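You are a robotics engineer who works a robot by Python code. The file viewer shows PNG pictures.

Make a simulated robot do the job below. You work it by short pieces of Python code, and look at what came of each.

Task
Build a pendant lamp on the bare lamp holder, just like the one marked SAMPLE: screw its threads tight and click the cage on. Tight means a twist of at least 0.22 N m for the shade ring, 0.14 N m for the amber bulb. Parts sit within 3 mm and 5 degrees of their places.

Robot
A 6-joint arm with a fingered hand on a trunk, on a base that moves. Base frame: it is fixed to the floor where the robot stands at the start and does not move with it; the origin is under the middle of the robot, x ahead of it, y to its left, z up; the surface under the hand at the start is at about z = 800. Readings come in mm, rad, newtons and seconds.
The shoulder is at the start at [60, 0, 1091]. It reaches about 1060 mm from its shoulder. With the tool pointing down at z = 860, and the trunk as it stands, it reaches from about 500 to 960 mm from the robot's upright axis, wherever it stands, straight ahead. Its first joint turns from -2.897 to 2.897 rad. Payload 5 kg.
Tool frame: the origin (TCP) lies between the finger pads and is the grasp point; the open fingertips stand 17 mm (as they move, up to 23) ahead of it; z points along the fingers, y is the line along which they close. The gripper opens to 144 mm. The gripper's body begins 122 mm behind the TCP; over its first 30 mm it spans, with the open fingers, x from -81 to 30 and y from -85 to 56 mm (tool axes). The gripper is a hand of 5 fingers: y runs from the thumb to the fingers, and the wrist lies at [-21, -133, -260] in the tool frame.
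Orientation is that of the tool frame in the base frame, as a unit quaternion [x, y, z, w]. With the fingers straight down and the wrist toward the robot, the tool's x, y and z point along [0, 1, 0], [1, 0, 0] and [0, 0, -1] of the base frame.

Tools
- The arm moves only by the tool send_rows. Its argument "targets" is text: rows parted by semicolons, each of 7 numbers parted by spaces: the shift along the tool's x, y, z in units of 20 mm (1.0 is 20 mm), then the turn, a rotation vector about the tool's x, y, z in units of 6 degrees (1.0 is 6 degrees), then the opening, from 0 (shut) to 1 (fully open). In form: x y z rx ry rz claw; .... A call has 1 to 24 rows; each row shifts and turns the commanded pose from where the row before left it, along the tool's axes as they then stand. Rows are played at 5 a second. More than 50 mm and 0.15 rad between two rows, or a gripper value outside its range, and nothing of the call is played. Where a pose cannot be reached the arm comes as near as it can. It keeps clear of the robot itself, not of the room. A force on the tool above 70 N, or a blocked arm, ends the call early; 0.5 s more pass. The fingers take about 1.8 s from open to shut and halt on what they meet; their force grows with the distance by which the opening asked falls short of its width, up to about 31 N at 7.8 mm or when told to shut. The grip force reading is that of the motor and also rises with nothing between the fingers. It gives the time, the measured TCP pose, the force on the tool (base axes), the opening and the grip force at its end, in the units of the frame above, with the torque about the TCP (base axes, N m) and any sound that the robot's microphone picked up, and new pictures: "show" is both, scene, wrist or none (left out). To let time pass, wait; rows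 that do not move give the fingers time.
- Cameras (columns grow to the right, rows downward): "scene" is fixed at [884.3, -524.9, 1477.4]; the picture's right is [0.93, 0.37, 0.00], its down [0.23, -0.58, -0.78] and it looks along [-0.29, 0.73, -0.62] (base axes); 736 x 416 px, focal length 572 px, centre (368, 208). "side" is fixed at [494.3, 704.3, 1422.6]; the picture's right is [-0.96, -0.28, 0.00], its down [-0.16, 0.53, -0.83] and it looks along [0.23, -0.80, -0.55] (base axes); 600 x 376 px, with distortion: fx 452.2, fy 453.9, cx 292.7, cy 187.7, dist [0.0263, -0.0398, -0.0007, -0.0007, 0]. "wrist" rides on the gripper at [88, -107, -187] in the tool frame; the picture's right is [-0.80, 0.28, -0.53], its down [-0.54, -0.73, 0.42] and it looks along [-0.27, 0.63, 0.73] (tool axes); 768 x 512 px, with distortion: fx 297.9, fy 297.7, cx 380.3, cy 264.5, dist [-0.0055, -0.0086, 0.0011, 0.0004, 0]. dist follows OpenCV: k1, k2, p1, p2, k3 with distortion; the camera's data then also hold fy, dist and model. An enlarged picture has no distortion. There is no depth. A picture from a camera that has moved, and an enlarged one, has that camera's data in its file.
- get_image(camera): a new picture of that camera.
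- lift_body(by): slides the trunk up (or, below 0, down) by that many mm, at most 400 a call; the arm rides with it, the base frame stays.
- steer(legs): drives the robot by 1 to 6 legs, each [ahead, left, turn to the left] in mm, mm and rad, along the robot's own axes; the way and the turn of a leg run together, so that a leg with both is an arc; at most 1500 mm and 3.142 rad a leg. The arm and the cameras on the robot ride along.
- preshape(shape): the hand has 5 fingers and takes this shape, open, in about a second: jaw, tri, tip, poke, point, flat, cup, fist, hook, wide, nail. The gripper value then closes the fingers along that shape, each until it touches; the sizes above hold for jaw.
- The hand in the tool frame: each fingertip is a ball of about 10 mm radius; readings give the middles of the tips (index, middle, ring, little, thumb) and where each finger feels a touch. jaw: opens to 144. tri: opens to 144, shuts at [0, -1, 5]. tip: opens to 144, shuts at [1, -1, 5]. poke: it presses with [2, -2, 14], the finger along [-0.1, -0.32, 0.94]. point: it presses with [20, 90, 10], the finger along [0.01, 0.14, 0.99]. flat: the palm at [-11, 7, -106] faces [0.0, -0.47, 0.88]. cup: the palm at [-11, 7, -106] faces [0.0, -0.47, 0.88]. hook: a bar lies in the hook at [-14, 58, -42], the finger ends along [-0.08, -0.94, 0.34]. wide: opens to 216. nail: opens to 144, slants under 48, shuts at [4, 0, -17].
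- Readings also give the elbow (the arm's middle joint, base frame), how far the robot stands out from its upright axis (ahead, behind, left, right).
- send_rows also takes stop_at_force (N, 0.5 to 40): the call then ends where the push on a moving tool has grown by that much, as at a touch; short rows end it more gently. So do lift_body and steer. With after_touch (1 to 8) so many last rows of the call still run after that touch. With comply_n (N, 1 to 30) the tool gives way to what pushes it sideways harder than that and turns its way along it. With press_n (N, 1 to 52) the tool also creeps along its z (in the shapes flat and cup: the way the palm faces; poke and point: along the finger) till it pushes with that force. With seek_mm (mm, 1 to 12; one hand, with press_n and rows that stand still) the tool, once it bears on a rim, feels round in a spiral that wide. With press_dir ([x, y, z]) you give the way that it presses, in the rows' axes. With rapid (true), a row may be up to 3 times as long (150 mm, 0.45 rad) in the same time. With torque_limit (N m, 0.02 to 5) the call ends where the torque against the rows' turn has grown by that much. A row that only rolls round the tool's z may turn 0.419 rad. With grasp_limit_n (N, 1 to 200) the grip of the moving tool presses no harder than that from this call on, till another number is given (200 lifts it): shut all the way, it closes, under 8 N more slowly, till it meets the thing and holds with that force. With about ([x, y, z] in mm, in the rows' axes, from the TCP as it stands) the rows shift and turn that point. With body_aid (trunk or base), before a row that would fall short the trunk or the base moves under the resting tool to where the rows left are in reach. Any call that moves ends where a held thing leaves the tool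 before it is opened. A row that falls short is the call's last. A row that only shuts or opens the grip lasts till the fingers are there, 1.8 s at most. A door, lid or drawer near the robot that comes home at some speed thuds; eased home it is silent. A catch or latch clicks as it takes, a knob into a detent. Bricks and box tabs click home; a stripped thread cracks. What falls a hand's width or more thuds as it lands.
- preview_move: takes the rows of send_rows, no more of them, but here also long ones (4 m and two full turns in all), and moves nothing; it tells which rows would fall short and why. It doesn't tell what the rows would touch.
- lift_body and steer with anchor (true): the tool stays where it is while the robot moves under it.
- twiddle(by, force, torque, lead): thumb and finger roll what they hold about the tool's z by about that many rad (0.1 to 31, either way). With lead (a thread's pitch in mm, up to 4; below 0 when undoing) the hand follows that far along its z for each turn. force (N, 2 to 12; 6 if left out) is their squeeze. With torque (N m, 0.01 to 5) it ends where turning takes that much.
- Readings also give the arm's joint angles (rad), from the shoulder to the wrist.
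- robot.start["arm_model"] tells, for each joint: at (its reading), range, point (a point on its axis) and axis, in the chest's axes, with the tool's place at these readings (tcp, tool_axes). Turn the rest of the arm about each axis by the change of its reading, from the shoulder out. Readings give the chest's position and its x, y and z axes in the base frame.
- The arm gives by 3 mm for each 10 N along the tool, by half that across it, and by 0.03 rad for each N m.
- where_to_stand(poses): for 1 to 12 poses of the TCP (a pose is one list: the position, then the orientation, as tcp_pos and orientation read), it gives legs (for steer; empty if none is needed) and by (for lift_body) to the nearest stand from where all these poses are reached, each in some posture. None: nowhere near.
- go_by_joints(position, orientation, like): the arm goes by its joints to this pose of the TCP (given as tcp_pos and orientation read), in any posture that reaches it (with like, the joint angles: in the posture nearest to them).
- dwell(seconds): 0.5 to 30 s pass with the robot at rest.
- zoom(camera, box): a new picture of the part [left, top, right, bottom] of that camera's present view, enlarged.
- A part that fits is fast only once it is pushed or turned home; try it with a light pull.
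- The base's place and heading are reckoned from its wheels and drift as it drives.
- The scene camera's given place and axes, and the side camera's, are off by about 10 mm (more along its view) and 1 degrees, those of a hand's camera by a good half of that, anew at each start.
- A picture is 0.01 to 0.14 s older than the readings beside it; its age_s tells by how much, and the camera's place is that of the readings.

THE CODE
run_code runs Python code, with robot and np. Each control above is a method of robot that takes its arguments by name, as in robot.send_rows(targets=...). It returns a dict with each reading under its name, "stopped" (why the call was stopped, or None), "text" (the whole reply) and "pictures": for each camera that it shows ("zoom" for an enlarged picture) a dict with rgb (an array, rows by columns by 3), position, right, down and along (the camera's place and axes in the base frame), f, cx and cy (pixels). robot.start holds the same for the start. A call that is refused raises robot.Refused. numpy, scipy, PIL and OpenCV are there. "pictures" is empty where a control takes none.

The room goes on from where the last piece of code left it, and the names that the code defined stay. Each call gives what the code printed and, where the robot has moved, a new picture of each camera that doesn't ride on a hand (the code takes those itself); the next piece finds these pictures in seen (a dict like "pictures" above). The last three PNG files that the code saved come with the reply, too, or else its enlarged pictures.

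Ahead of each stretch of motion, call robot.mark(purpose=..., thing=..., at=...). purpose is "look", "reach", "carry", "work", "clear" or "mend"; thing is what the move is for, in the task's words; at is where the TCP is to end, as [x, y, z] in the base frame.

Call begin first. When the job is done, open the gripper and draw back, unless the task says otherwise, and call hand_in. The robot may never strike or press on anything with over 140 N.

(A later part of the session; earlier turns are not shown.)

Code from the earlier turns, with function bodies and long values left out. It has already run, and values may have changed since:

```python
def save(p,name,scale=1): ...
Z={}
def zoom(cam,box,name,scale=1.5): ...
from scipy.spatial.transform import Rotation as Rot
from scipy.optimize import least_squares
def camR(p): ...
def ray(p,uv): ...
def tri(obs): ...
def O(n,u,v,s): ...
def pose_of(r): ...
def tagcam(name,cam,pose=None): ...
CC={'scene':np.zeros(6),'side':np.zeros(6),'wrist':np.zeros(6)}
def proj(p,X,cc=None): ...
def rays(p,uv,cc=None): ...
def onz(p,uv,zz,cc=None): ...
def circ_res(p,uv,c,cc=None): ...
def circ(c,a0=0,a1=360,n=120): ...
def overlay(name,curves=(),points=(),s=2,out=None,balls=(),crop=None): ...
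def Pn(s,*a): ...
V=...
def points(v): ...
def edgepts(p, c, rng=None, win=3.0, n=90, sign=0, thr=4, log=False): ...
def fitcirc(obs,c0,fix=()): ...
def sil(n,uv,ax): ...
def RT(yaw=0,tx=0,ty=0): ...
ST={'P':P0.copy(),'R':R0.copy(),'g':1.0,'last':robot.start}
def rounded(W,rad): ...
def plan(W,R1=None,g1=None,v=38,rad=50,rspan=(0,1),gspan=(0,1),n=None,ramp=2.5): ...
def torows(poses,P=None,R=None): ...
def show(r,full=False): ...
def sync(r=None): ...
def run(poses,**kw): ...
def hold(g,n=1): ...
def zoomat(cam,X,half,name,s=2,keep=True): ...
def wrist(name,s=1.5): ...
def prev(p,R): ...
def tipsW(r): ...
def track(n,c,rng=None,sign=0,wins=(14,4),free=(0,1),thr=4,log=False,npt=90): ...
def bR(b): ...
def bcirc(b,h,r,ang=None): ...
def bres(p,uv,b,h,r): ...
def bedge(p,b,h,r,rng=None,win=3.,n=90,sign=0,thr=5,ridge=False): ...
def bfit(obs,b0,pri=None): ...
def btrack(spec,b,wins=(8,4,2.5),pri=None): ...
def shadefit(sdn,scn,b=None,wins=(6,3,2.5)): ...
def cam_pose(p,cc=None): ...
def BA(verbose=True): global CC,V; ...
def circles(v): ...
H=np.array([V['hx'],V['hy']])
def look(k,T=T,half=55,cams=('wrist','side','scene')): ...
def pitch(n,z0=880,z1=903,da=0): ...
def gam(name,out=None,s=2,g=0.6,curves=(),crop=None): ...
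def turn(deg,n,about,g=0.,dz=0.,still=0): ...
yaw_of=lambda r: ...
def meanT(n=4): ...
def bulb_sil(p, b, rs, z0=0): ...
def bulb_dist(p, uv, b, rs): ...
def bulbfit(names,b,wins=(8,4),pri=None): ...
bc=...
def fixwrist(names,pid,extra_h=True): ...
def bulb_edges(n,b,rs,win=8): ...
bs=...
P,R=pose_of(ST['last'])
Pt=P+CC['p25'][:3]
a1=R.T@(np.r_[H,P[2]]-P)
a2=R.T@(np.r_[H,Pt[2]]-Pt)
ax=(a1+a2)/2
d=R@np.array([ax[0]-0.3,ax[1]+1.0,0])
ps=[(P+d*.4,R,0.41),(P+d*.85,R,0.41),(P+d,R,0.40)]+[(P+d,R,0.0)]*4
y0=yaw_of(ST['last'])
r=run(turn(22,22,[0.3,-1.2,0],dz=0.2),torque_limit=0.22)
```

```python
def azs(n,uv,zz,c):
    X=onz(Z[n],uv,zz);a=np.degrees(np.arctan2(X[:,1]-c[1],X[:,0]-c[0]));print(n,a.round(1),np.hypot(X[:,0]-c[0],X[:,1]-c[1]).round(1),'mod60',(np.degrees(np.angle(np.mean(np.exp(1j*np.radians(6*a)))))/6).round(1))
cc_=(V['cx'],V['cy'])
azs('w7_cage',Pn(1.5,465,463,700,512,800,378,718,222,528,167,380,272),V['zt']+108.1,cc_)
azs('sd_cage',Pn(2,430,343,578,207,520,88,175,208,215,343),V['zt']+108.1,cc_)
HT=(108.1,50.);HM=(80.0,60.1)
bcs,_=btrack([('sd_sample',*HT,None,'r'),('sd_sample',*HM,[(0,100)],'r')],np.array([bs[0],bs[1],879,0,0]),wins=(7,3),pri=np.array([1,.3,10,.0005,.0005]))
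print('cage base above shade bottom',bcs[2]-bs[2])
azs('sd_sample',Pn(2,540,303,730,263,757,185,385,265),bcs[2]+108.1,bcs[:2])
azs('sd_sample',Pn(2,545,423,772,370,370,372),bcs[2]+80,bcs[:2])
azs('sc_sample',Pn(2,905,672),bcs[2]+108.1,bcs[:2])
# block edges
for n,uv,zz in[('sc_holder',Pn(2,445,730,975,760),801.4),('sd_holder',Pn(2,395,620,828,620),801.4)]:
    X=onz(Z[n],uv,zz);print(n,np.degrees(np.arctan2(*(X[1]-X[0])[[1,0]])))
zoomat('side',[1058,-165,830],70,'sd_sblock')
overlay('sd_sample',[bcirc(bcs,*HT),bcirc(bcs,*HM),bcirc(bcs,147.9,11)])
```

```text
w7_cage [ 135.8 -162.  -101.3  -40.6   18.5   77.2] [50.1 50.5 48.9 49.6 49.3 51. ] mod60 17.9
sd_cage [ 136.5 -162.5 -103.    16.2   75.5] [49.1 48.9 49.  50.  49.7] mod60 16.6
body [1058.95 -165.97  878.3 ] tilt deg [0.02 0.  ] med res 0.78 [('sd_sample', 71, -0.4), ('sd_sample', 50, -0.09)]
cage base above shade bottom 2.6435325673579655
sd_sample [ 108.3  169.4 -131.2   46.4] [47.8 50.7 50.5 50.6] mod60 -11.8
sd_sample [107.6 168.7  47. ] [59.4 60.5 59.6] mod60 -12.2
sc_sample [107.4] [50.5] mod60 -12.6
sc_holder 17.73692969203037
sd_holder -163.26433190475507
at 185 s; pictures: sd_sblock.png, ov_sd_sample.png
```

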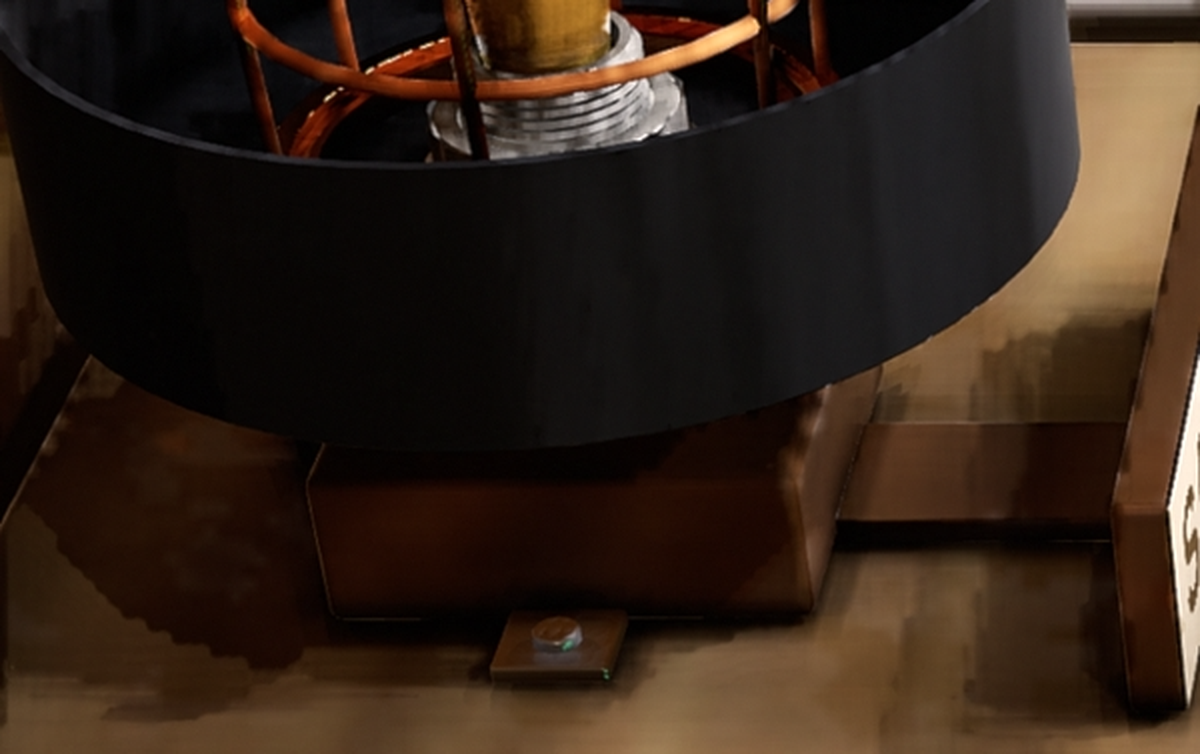

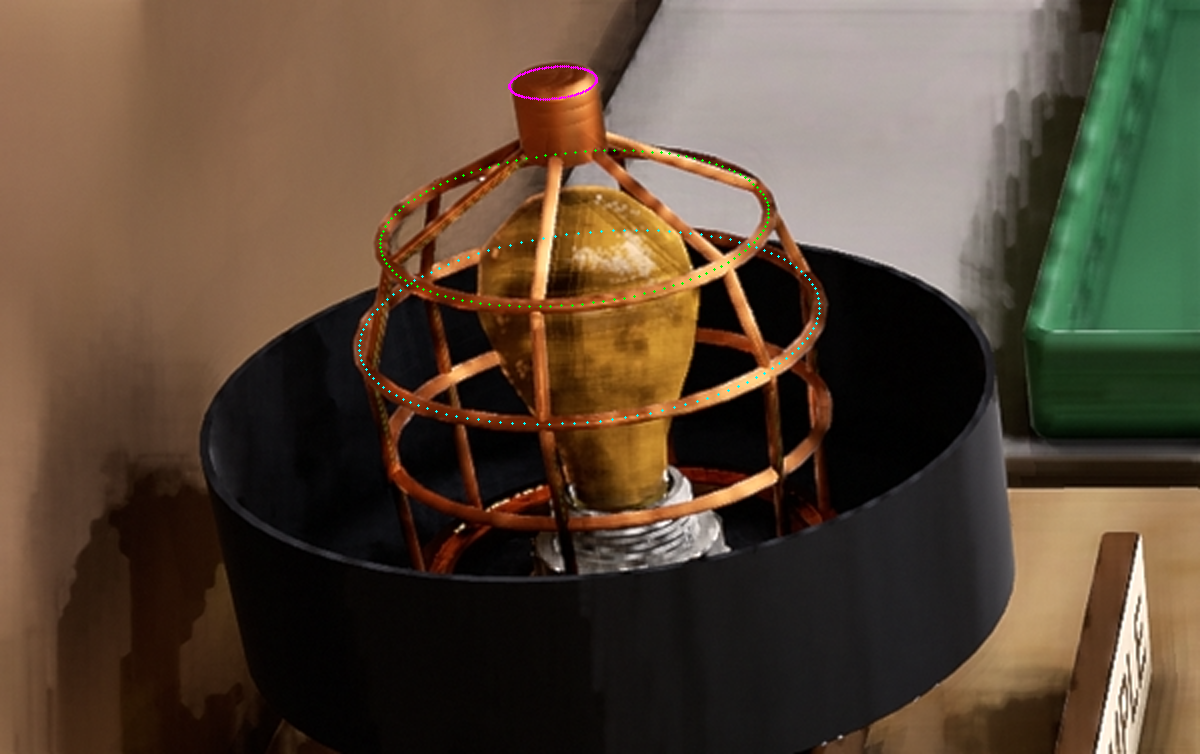

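```python
robot.mark(purpose='clear',thing='amber bulb',at=[696,-80,1030])
p=ST['P'].copy();R=ST['R'].copy()
G4=np.array([V['cx'],V['cy'],944.3])
ps=[(p,R,0.38),(p,R,0.45),(p+[0,0,3],R,0.52),(p+[0,0,14],R,0.54),(p+[0,0,32],R,0.54),(p+[0,0,48],R,0.52)]
r=run(ps)
robot.mark(purpose='reach',thing='cage',at=G4.round().tolist())
ps=plan([np.r_[p[:2]+[12,25],1045],G4+[0,0,85],G4],R1=RT(17.5,0),g1=0.32,v=36,rad=[30,55],rspan=(0.05,.82),gspan=(.15,.7),ramp=3);print(len(ps));print(np.array([q[0] for q in ps]).round())
t=robot.preview_move(targets=torows(ps))['text'];print(t)
if t.startswith('every row'):
    r=run(ps)
    look(26,T=G4-[0,0,15],half=60)
```

```text
clock: 187.0 | tcp_pos: [697.0, -81.4, 1017.8] | ft_force: [-0.7, -0.4, -0.7] | torque: [-0.01, 0.01, 0.02] | width: 74.9 | gripper_force: 0.1 | fingertips: [[-0.1, 48.4, 6.3], [-12.3, -5.2, -67.3], [-35.4, -10.2, -78.7], [-52.0, -12.1, -88.3], [-0.4, -48.9, 4.9]] | joints allow a turn about the tool's z of: [1.571, -0.698]
   off cmd [ 1.2 -1.8 -1.3] rot(base,deg) [-0.15  0.07 -0.51] q [-0.02  0.32  0.    1.68 -0.96  1.    1.06]
17
[[ 698.  -74. 1025.]
 [ 705.  -60. 1036.]
 [ 718.  -33. 1044.]
 [ 733.   -3. 1043.]
 [ 748.   27. 1041.]
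 [ 763.   58. 1040.]
 [ 778.   88. 1039.]
 [ 793.  118. 1037.]
 [ 808.  148. 1036.]
 [ 823.  179. 1034.]
 [ 837.  209. 1033.]
 [ 852.  239. 1032.]
 [ 867.  269. 1026.]
 [ 877.  290. 1002.]
 [ 879.  294.  972.]
 [ 879.  294.  953.]
 [ 879.  294.  944.]]
every row is in reach
fingertips at the last pose, as now bent (base frame): [[929.0, 305.0, 938.0], [882.0, 278.0, 1011.0], [884.0, 254.0, 1023.0], [887.0, 238.0, 1032.0], [836.0, 276.0, 939.0]]
clock: 191.0 | tcp_pos: [884.4, 292.3, 945.4] | ft_force: [-0.1, 0.1, 0.0] | torque: [0.0, -0.02, -0.01] | width: 46.2 | gripper_force: 0.0 | fingertips: [[0.0, 33.0, 5.6], [-12.3, -5.2, -67.3], [-35.4, -10.2, -78.7], [-51.3, -11.8, -87.7], [0.1, -33.8, 4.7]] | joints allow a turn about the tool's z of: [0.524, -0.349]
   off cmd [ 5.07 -1.66  1.1 ] rot(base,deg) [ 0.09 -0.07 -0.67] q [-0.32  1.04  0.    0.69 -0.25  0.88 -0.2 ]
at 191 s; pictures: scene, side, w26_z.png, sd_g26.png, sc_g26.png
```

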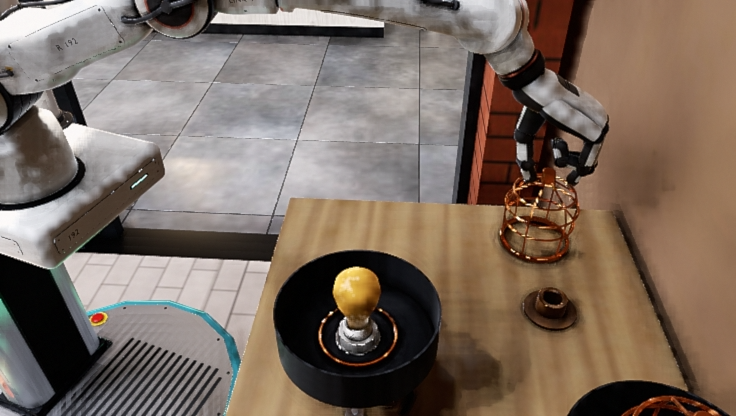

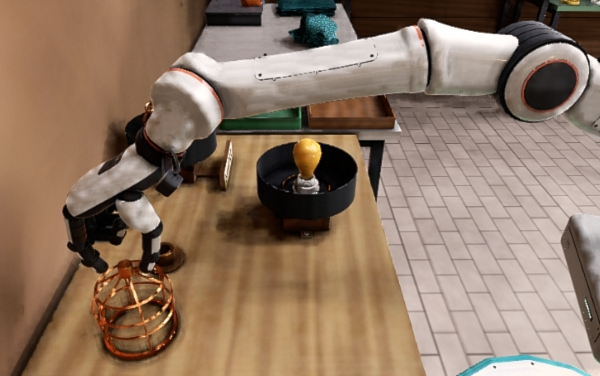

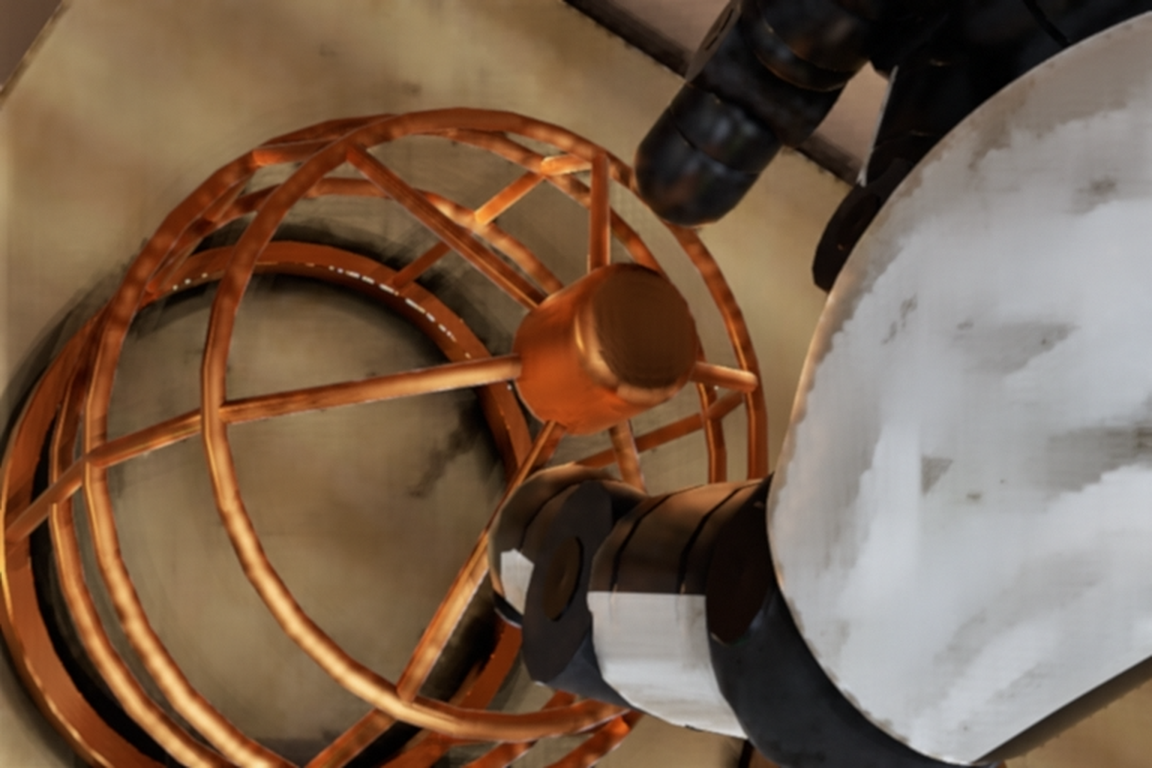

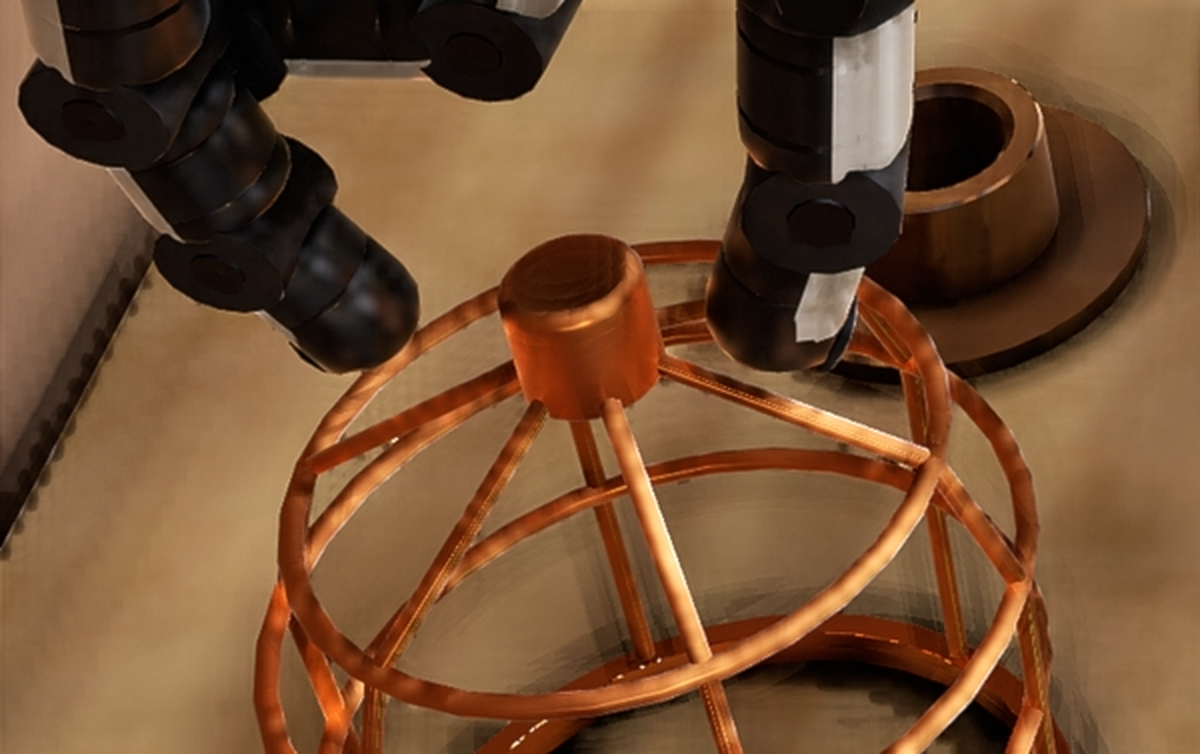

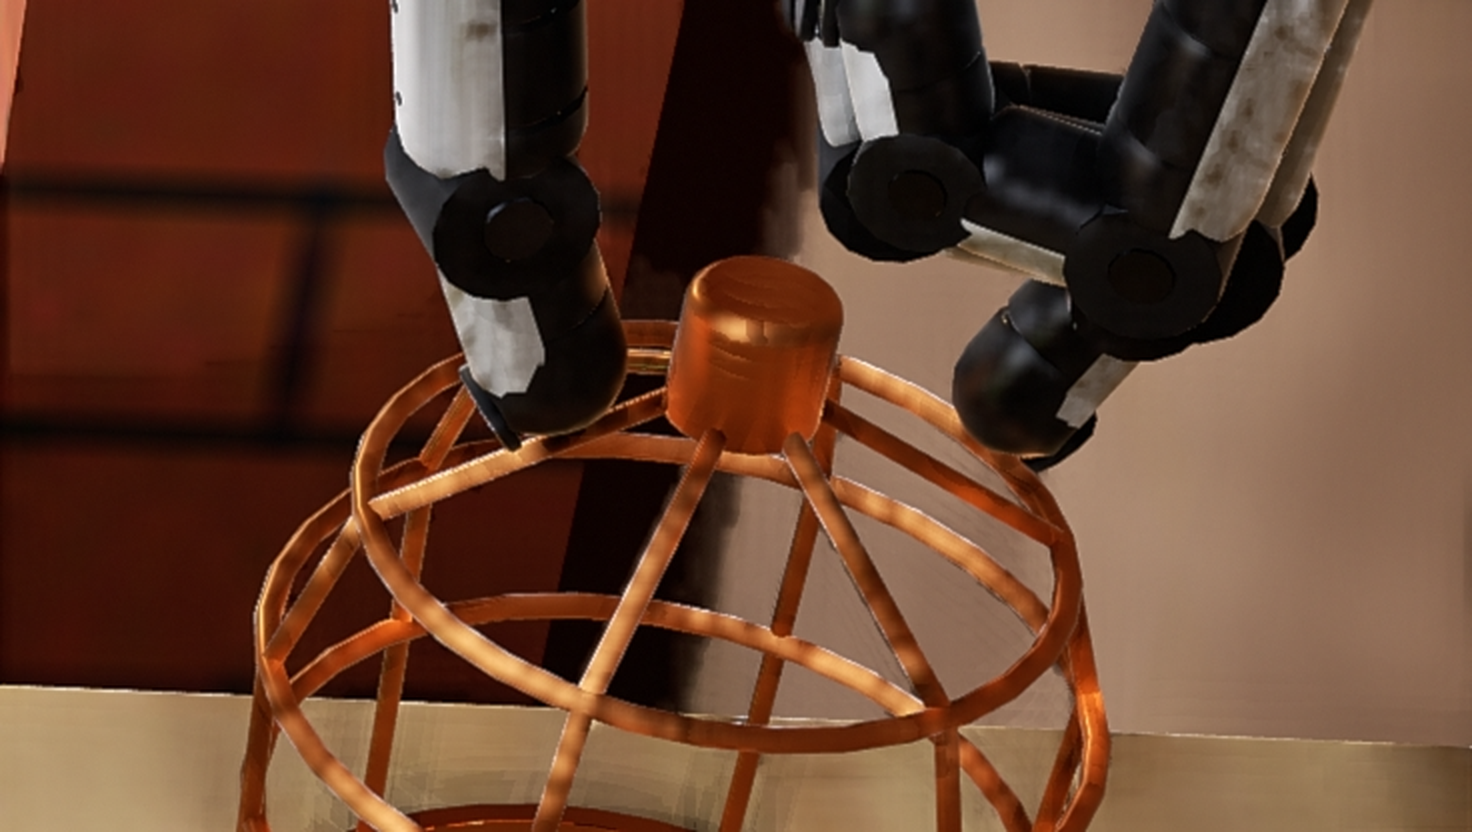

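```python
b=np.array([V['cx'],V['cy'],V['zt'],0,0])
for w in(14,5):
    uv=bedge(Z['w26_z'],b,108.1,50,rng=[(0,120)],win=w,ridge=8,thr=12);b,e=bfit([('w26_z',108.1,50,uv)],b,pri=np.array([10,10,.01,.0002,.0002]))
P,R=pose_of(ST['last']);a1=R.T@(np.r_[b[:2],P[2]]-P);a2=R.T@(np.r_[V['cx'],V['cy'],P[2]]-P);print(b[:3],e,a1,a2)
overlay('w26_z',[bcirc(b,*HT),bcirc(b,147.9,9.5),bcirc(b,146,11)],s=1.5)
```

```text
[879.64 295.63 801.39] 1.1599403202501448 [ 4.57 -3.59 -0.  ] [ 3.05 -4.37 -0.  ]
at 191 s; pictures: ov_w26_z.png
```

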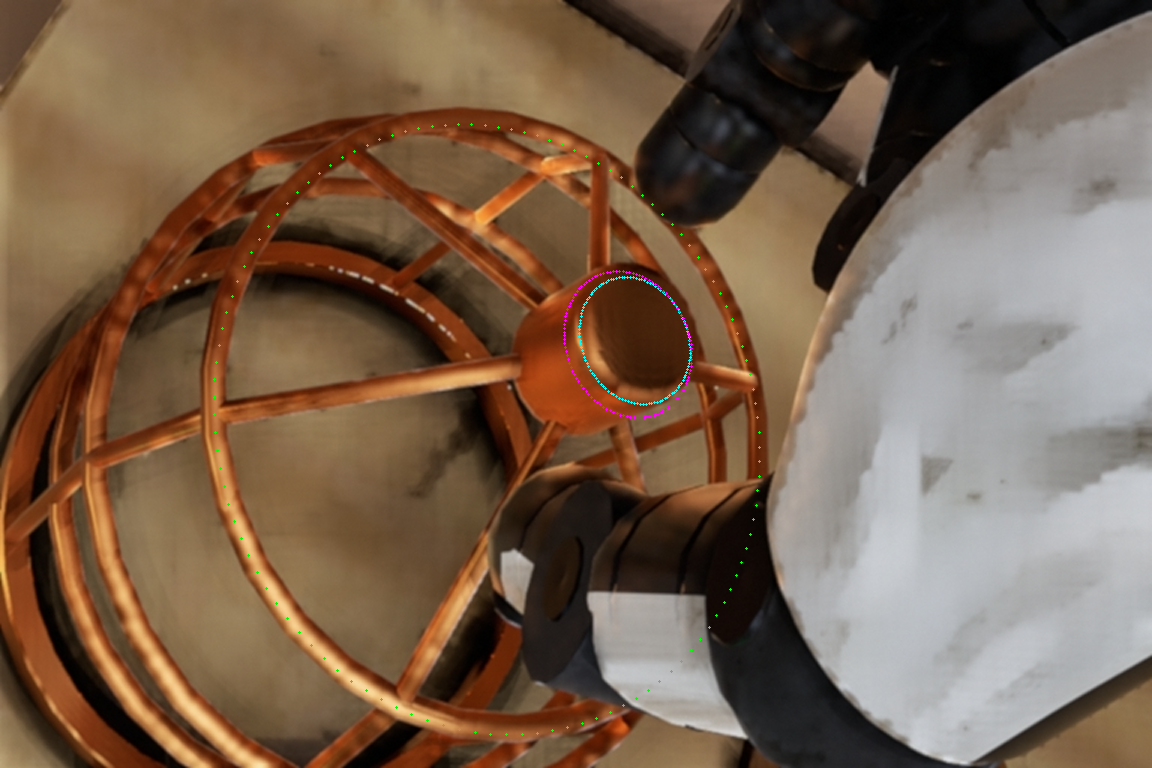

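```python
sync();R=ST['R'].copy();d=R@np.array([3.5,-2.6,0.8]);p=ST['P'].copy()
r=run([(p+d*.5,R,0.28),(p+d,R,0.23),(p+d,R,0.18)]+[(p+d,R,0.0)]*4,grasp_limit_n=24)
look(27,T=G4-[0,0,15],half=60,cams=('wrist','side'))
```

```text
clock: 193.7 | tcp_pos: [877.7, 295.5, 944.4] | ft_force: [-0.4, 0.5, 1.0] | mean force: [0.1, 0.09, 1.1] | torque: [0.07, -0.13, 0.06] | width: 23.7 | gripper_force: 24.5 | fingertips: [[1.0, 18.1, 3.8], [-12.2, -4.0, -82.6], [-34.8, -7.2, -91.1], [-51.6, -8.4, -100.4], [-0.3, -19.2, 3.2]] | touch: [[0.8, 12.6, 8.6], -, -, -, [-0.3, -11.3, 3.6]] | joints allow a turn about the tool's z of: [0.698, -0.349]
   off cmd [-3.2  0.6 -0.2] rot(base,deg) [ 0.12 -0.23  0.09] q [-0.33  1.02  0.    0.73 -0.25  0.85 -0.18]
at 194 s; pictures: scene, side, w27_z.png, sd_g27.png
```

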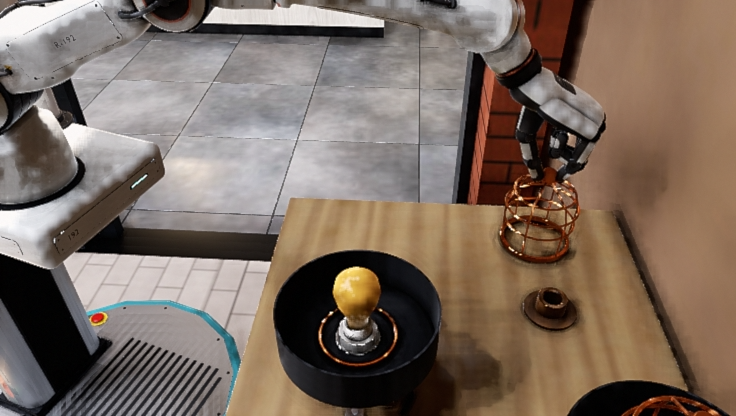

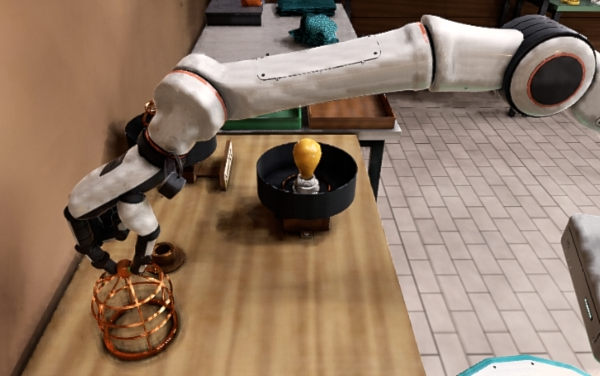

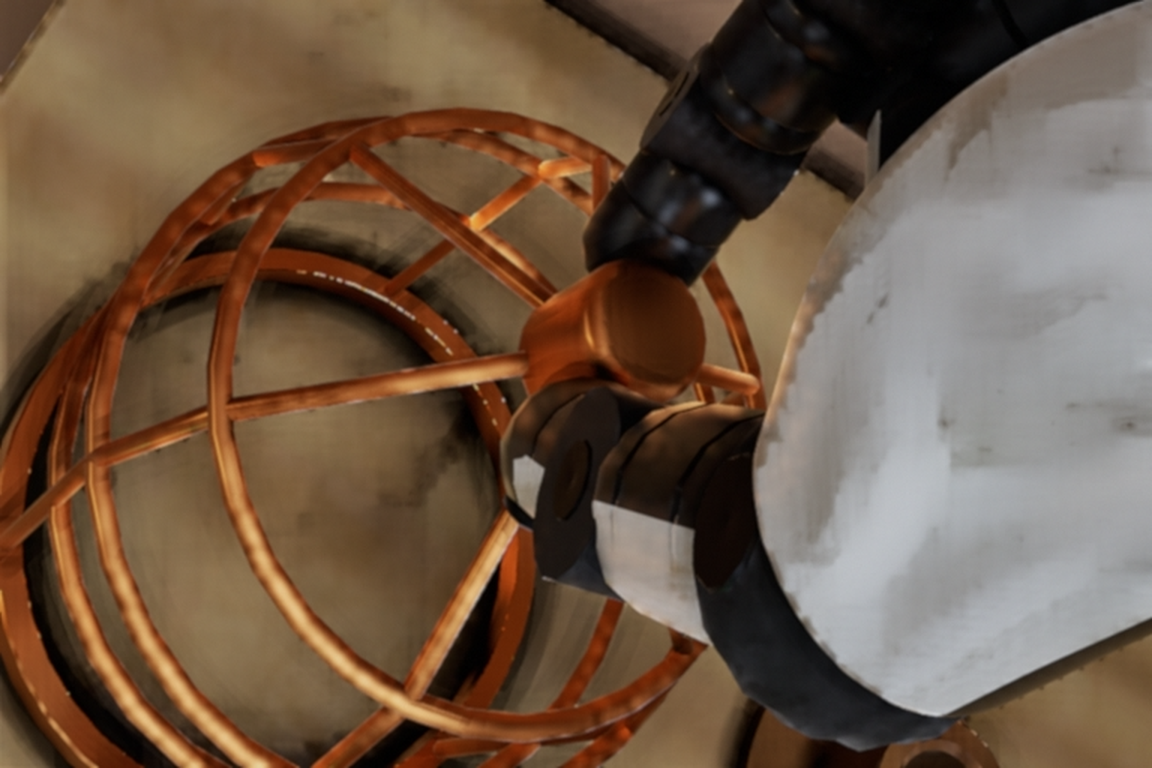

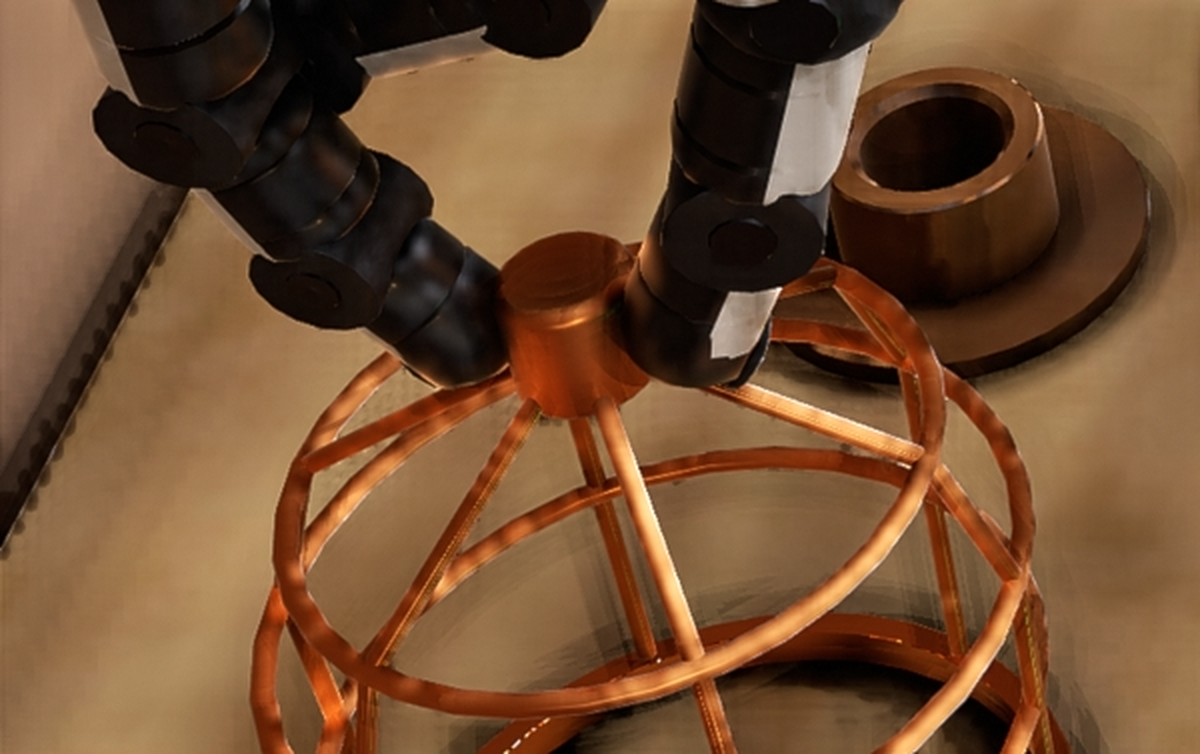

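```python
robot.mark(purpose='carry',thing='cage',at=[695,-79,1021])
p=ST['P'].copy();yaw0=yaw_of(ST['last']);print(yaw0)
T=np.array([bc[0]+1.5,bc[1]-0.3,1162.])
Rn=Rot.from_euler('z',-29.7,degrees=True).as_matrix()@ST['R']
ps=plan([p+[0,0,60],[800,140,1172],T],R1=Rn,v=32,rad=[40,90],rspan=(0.15,.95),ramp=3);print(len(ps));print(np.array([q[0] for q in ps]).round())
t=robot.preview_move(targets=torows(ps))['text'];print(t)
if t.startswith('every row'):
    r=run(ps)
    look(28,T=np.array([H[0],H[1],1080]),half=100)
```

```text
16.924888473421788
20
[[ 881.  295.  952.]
 [ 881.  295.  970.]
 [ 878.  290.  997.]
 [ 871.  277. 1023.]
 [ 862.  258. 1045.]
 [ 851.  239. 1066.]
 [ 841.  219. 1087.]
 [ 831.  200. 1108.]
 [ 821.  179. 1127.]
 [ 809.  157. 1144.]
 [ 797.  132. 1156.]
 [ 784.  106. 1164.]
 [ 771.   78. 1168.]
 [ 758.   51. 1168.]
 [ 745.   24. 1167.]
 [ 732.   -4. 1165.]
 [ 719.  -31. 1164.]
 [ 708.  -56. 1163.]
 [ 700.  -72. 1162.]
 [ 697.  -79. 1162.]]
every row is in reach
fingertips at the last pose, as now bent (base frame): [[715.0, -84.0, 1157.0], [690.0, -92.0, 1244.0], [682.0, -113.0, 1253.0], [678.0, -130.0, 1261.0], [679.0, -77.0, 1158.0]]
clock: 198.2 | tcp_pos: [696.4, -80.4, 1161.9] | ft_force: [0.9, 1.0, -1.2] | torque: [0.01, 0.02, 0.03] | width: 23.7 | gripper_force: 24.3 | fingertips: [[1.0, 18.1, 3.8], [-12.2, -4.0, -82.6], [-34.8, -7.2, -91.1], [-51.6, -8.4, -100.4], [-0.3, -19.2, 3.2]] | touch: [[0.0, 11.0, 4.4], -, -, -, [0.4, -9.8, 2.6]] | joints allow a turn about the tool's z of: [1.745, -1.745]
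   off cmd [-0.49 -1.41 -0.1 ] rot(base,deg) [ 0.19 -0.    0.37] q [ 0.14  0.16  0.    1.54 -0.3   0.94 -0.15]
at 198 s; pictures: scene, side, w28_z.png, sd_g28.png, sc_g28.png
```

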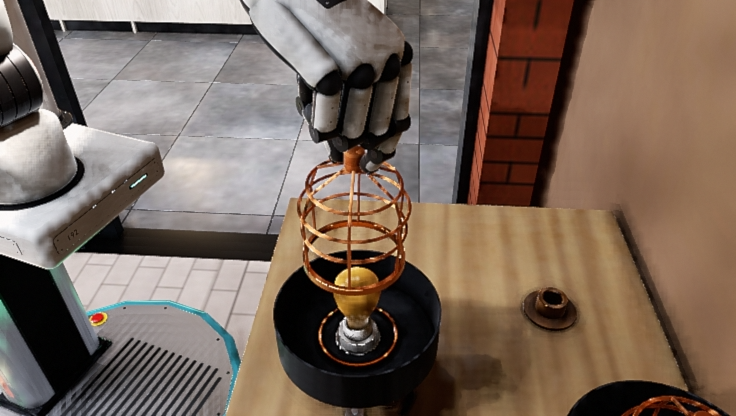

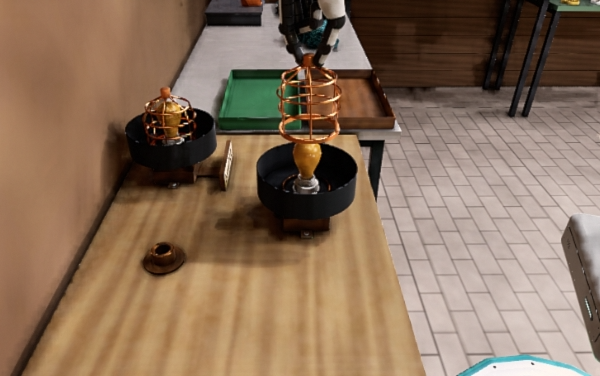

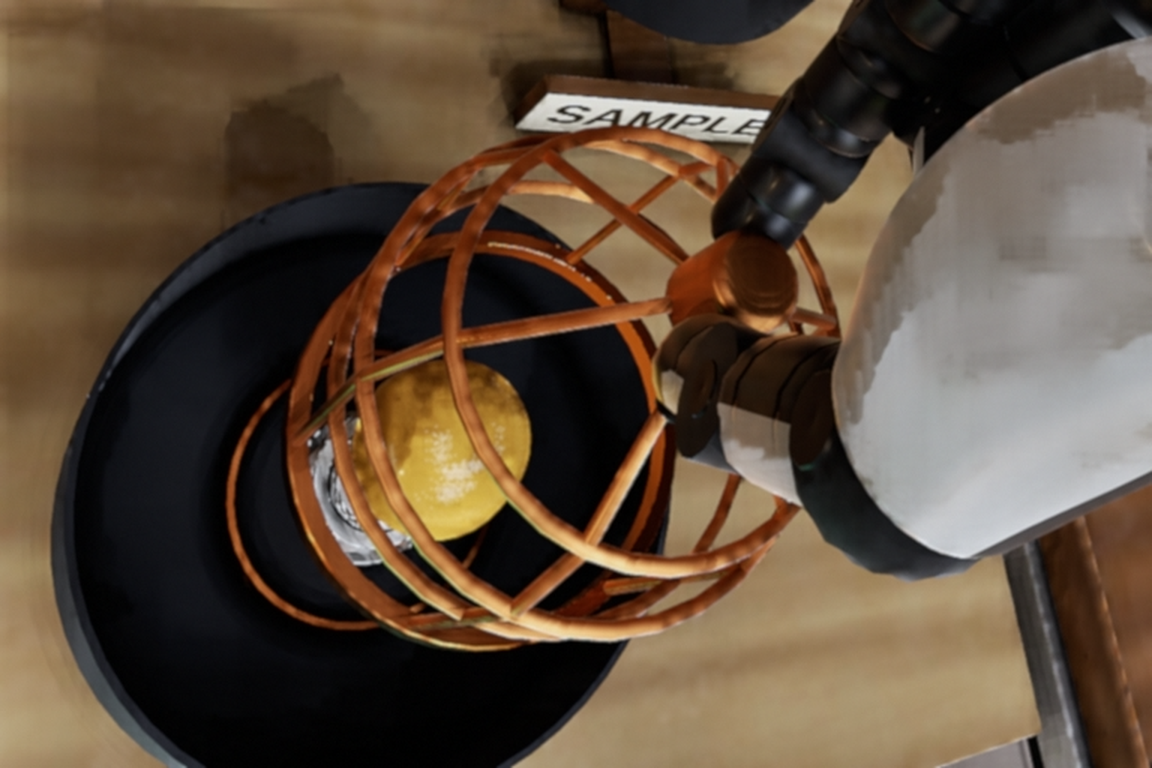

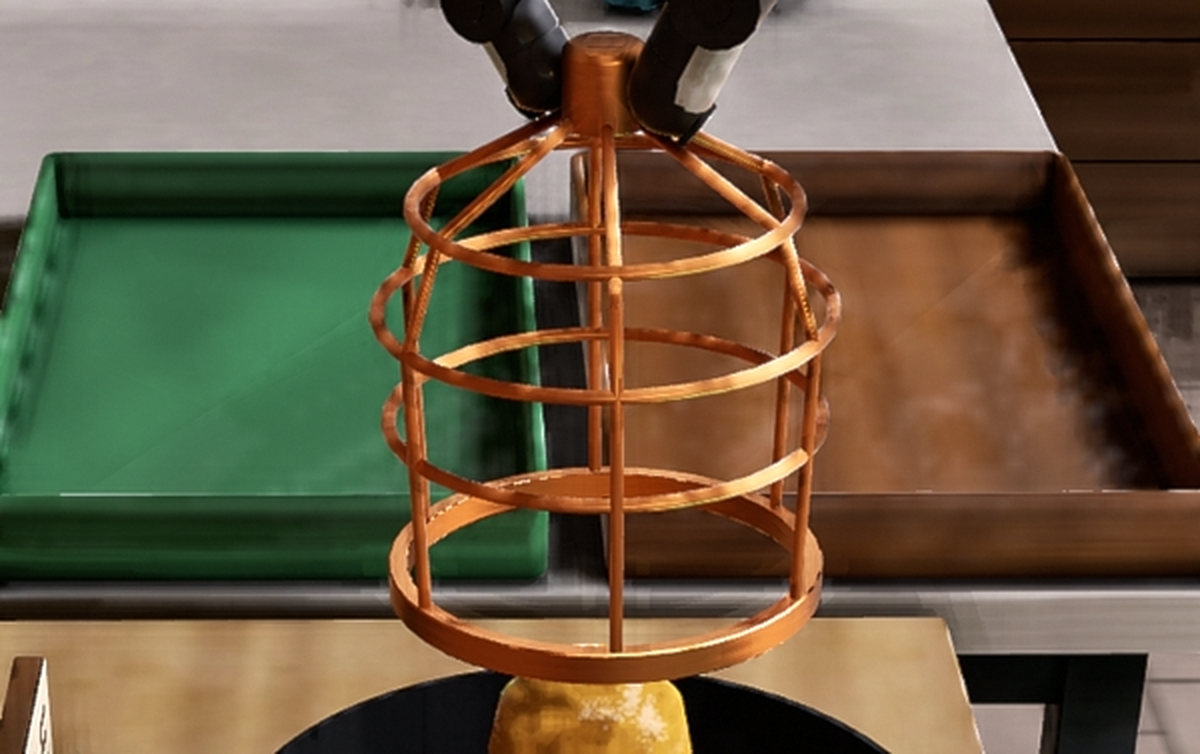

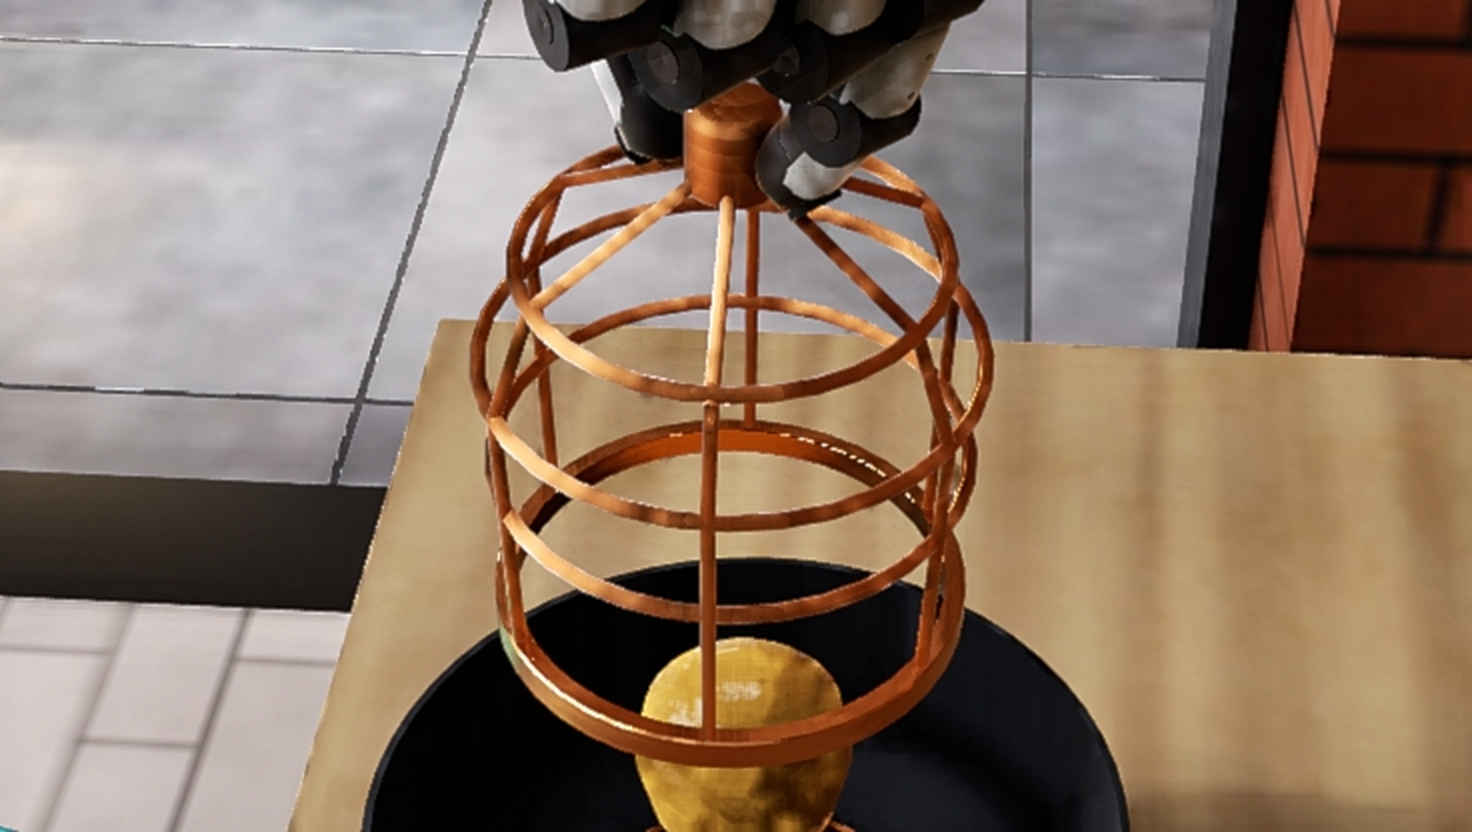

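```python
obs=[('sd_g28',*HT,Pn(2,411,207,799,205,610,272,500,262,700,262)),('sd_g28',*HM,Pn(2,377,312,834,312,610,397,600,229)),('sd_g28',0,59.3,Pn(2,610,683,470,660,750,660)),
('sc_g28',*HT,Pn(2,514,260,951,270,730,395)),('sc_g28',*HM,Pn(2,477,355,986,365,730,522,735,301)),('sc_g28',0,59.3,Pn(2,730,768,580,722,880,722)),
('w28_z',*HT,Pn(1.5,452,310,630,134,660,570,510,485))]
b=np.array([695,-80,1019,0,0.])
s=least_squares(lambda b:np.concatenate([bres(Z[n],uv,b,h,r) for n,h,r,uv in obs]),b,loss='soft_l1');b=s.x;print(b[:3],np.degrees(b[3:]),np.std(s.fun))
def cagefit(k,b,wins=(5,3),extra=()):
    sp=[(f'{c}_g{k}',*h,rg,'r') for c in('sd','sc') for h,rg in((HT,[(0,110)]),(HM,[(0,100)]))]+list(extra)
    return btrack(sp,b,wins=wins)[0]
b28=cagefit(28,b,extra=[('sd_g28',*HM,[(180,50)],'r'),('sc_g28',*HM,[(180,40)],'r')])
for n in['sd_g28','sc_g28','w28_z']: overlay(n,[bcirc(b28,*c) for c in(HT,HM,(0,59.3),(8,52),(50,58.5),(147.9,10))],s=1.5 if n[0]=='w' else 2)
print(bc)
```

```text
[ 691.67  -78.06 1019.79] [0.74 2.4 ] 10.355167441590456
body [ 692.75  -78.67 1019.48] tilt deg [0.57 1.57] med res 0.81 [('sd_g28', 54, 0.14), ('sd_g28', 49, -0.41), ('sc_g28', 53, 0.18), ('sc_g28', 49, -0.39), ('sd_g28', 24, -0.09), ('sc_g28', 17, -0.15)]
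[695.39 -78.69 876.42  -0.01  -0.  ]
at 198 s; pictures: ov_sd_g28.png, ov_sc_g28.png, ov_w28_z.png
```

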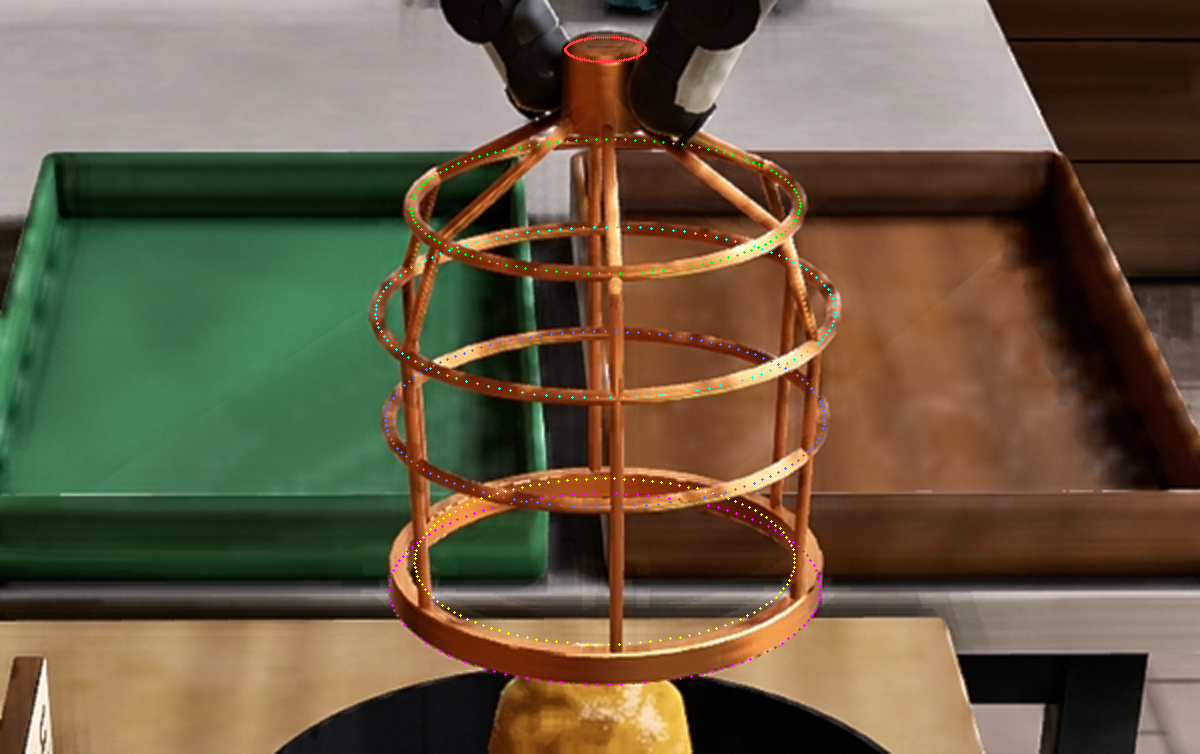

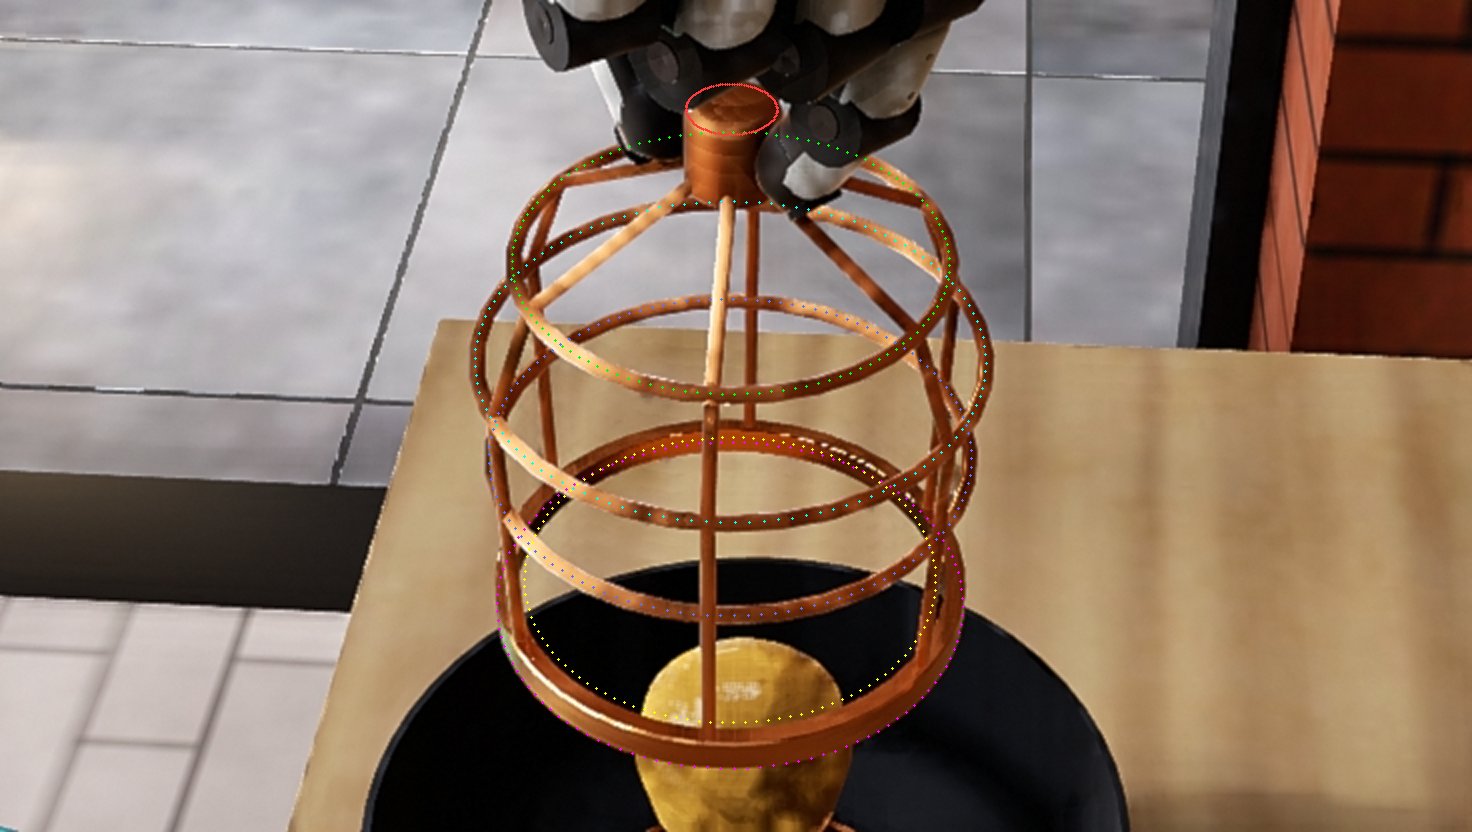

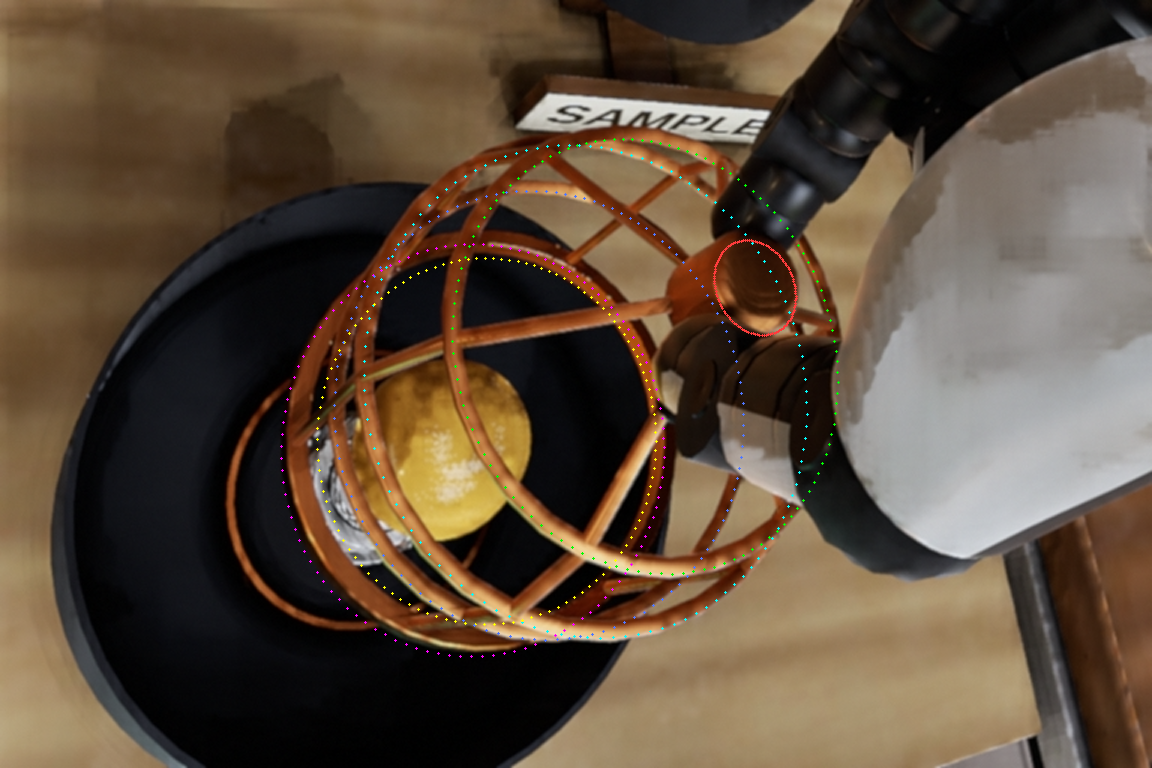

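```python
dR=Rot.from_rotvec(np.radians([-0.5,-1.5,0])).as_matrix()
p1=np.array([bc[0],bc[1],893.])+dR@(ST['P']-b28[:3]);print(p1)
ps=plan([p1],R1=dR@ST['R'],v=19,rspan=(0,.7),ramp=3);print(len(ps))
r=run(ps)
look(29,T=np.array([H[0],H[1],950]),half=100)
zoomat('scene',[H[0],H[1],890],50,'sc_b29');zoomat('wrist',[H[0],H[1],890],70,'w29_b');Z['w29_b']['pid']='p29'
b29=cagefit(29,np.array([bc[0],bc[1],893,0,0]))
for n in['sc_b29','w29_b']: overlay(n,[bcirc(b29,*c) for c in((0,59.3),(8,52.5),(0,52.5))]+[bcirc(bc,9.7,51.2)],s=1.5 if n[0]=='w' else 2)
```

```text
[ 695.79  -77.77 1035.58]
10
clock: 200.7 | tcp_pos: [695.7, -80.0, 1034.4] | ft_force: [-1.2, 0.3, -1.0] | torque: [0.01, -0.03, 0.0] | width: 23.7 | gripper_force: 23.7 | fingertips: [[1.0, 18.1, 3.8], [-12.2, -4.0, -82.6], [-34.8, -7.2, -91.1], [-51.6, -8.4, -100.4], [-0.3, -19.2, 3.2]] | touch: [[0.1, 10.7, 5.5], -, -, -, [0.5, -10.2, 3.1]] | joints allow a turn about the tool's z of: [2.269, 0.0]
   off cmd [-0.09 -2.23 -1.18] rot(base,deg) [-0.06  0.03  0.44] q [ 0.14  0.2   0.    1.8  -0.25  0.54  0.02]
body [696.17 -79.05 893.82] tilt deg [0.09 0.04] med res 0.59 [('sd_g29', 50, 0.06), ('sd_g29', 50, -0.34), ('sc_g29', 44, 0.32), ('sc_g29', 44, -0.12)]
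at 201 s; pictures: scene, side, w29_b.png, ov_sc_b29.png, ov_w29_b.png
```

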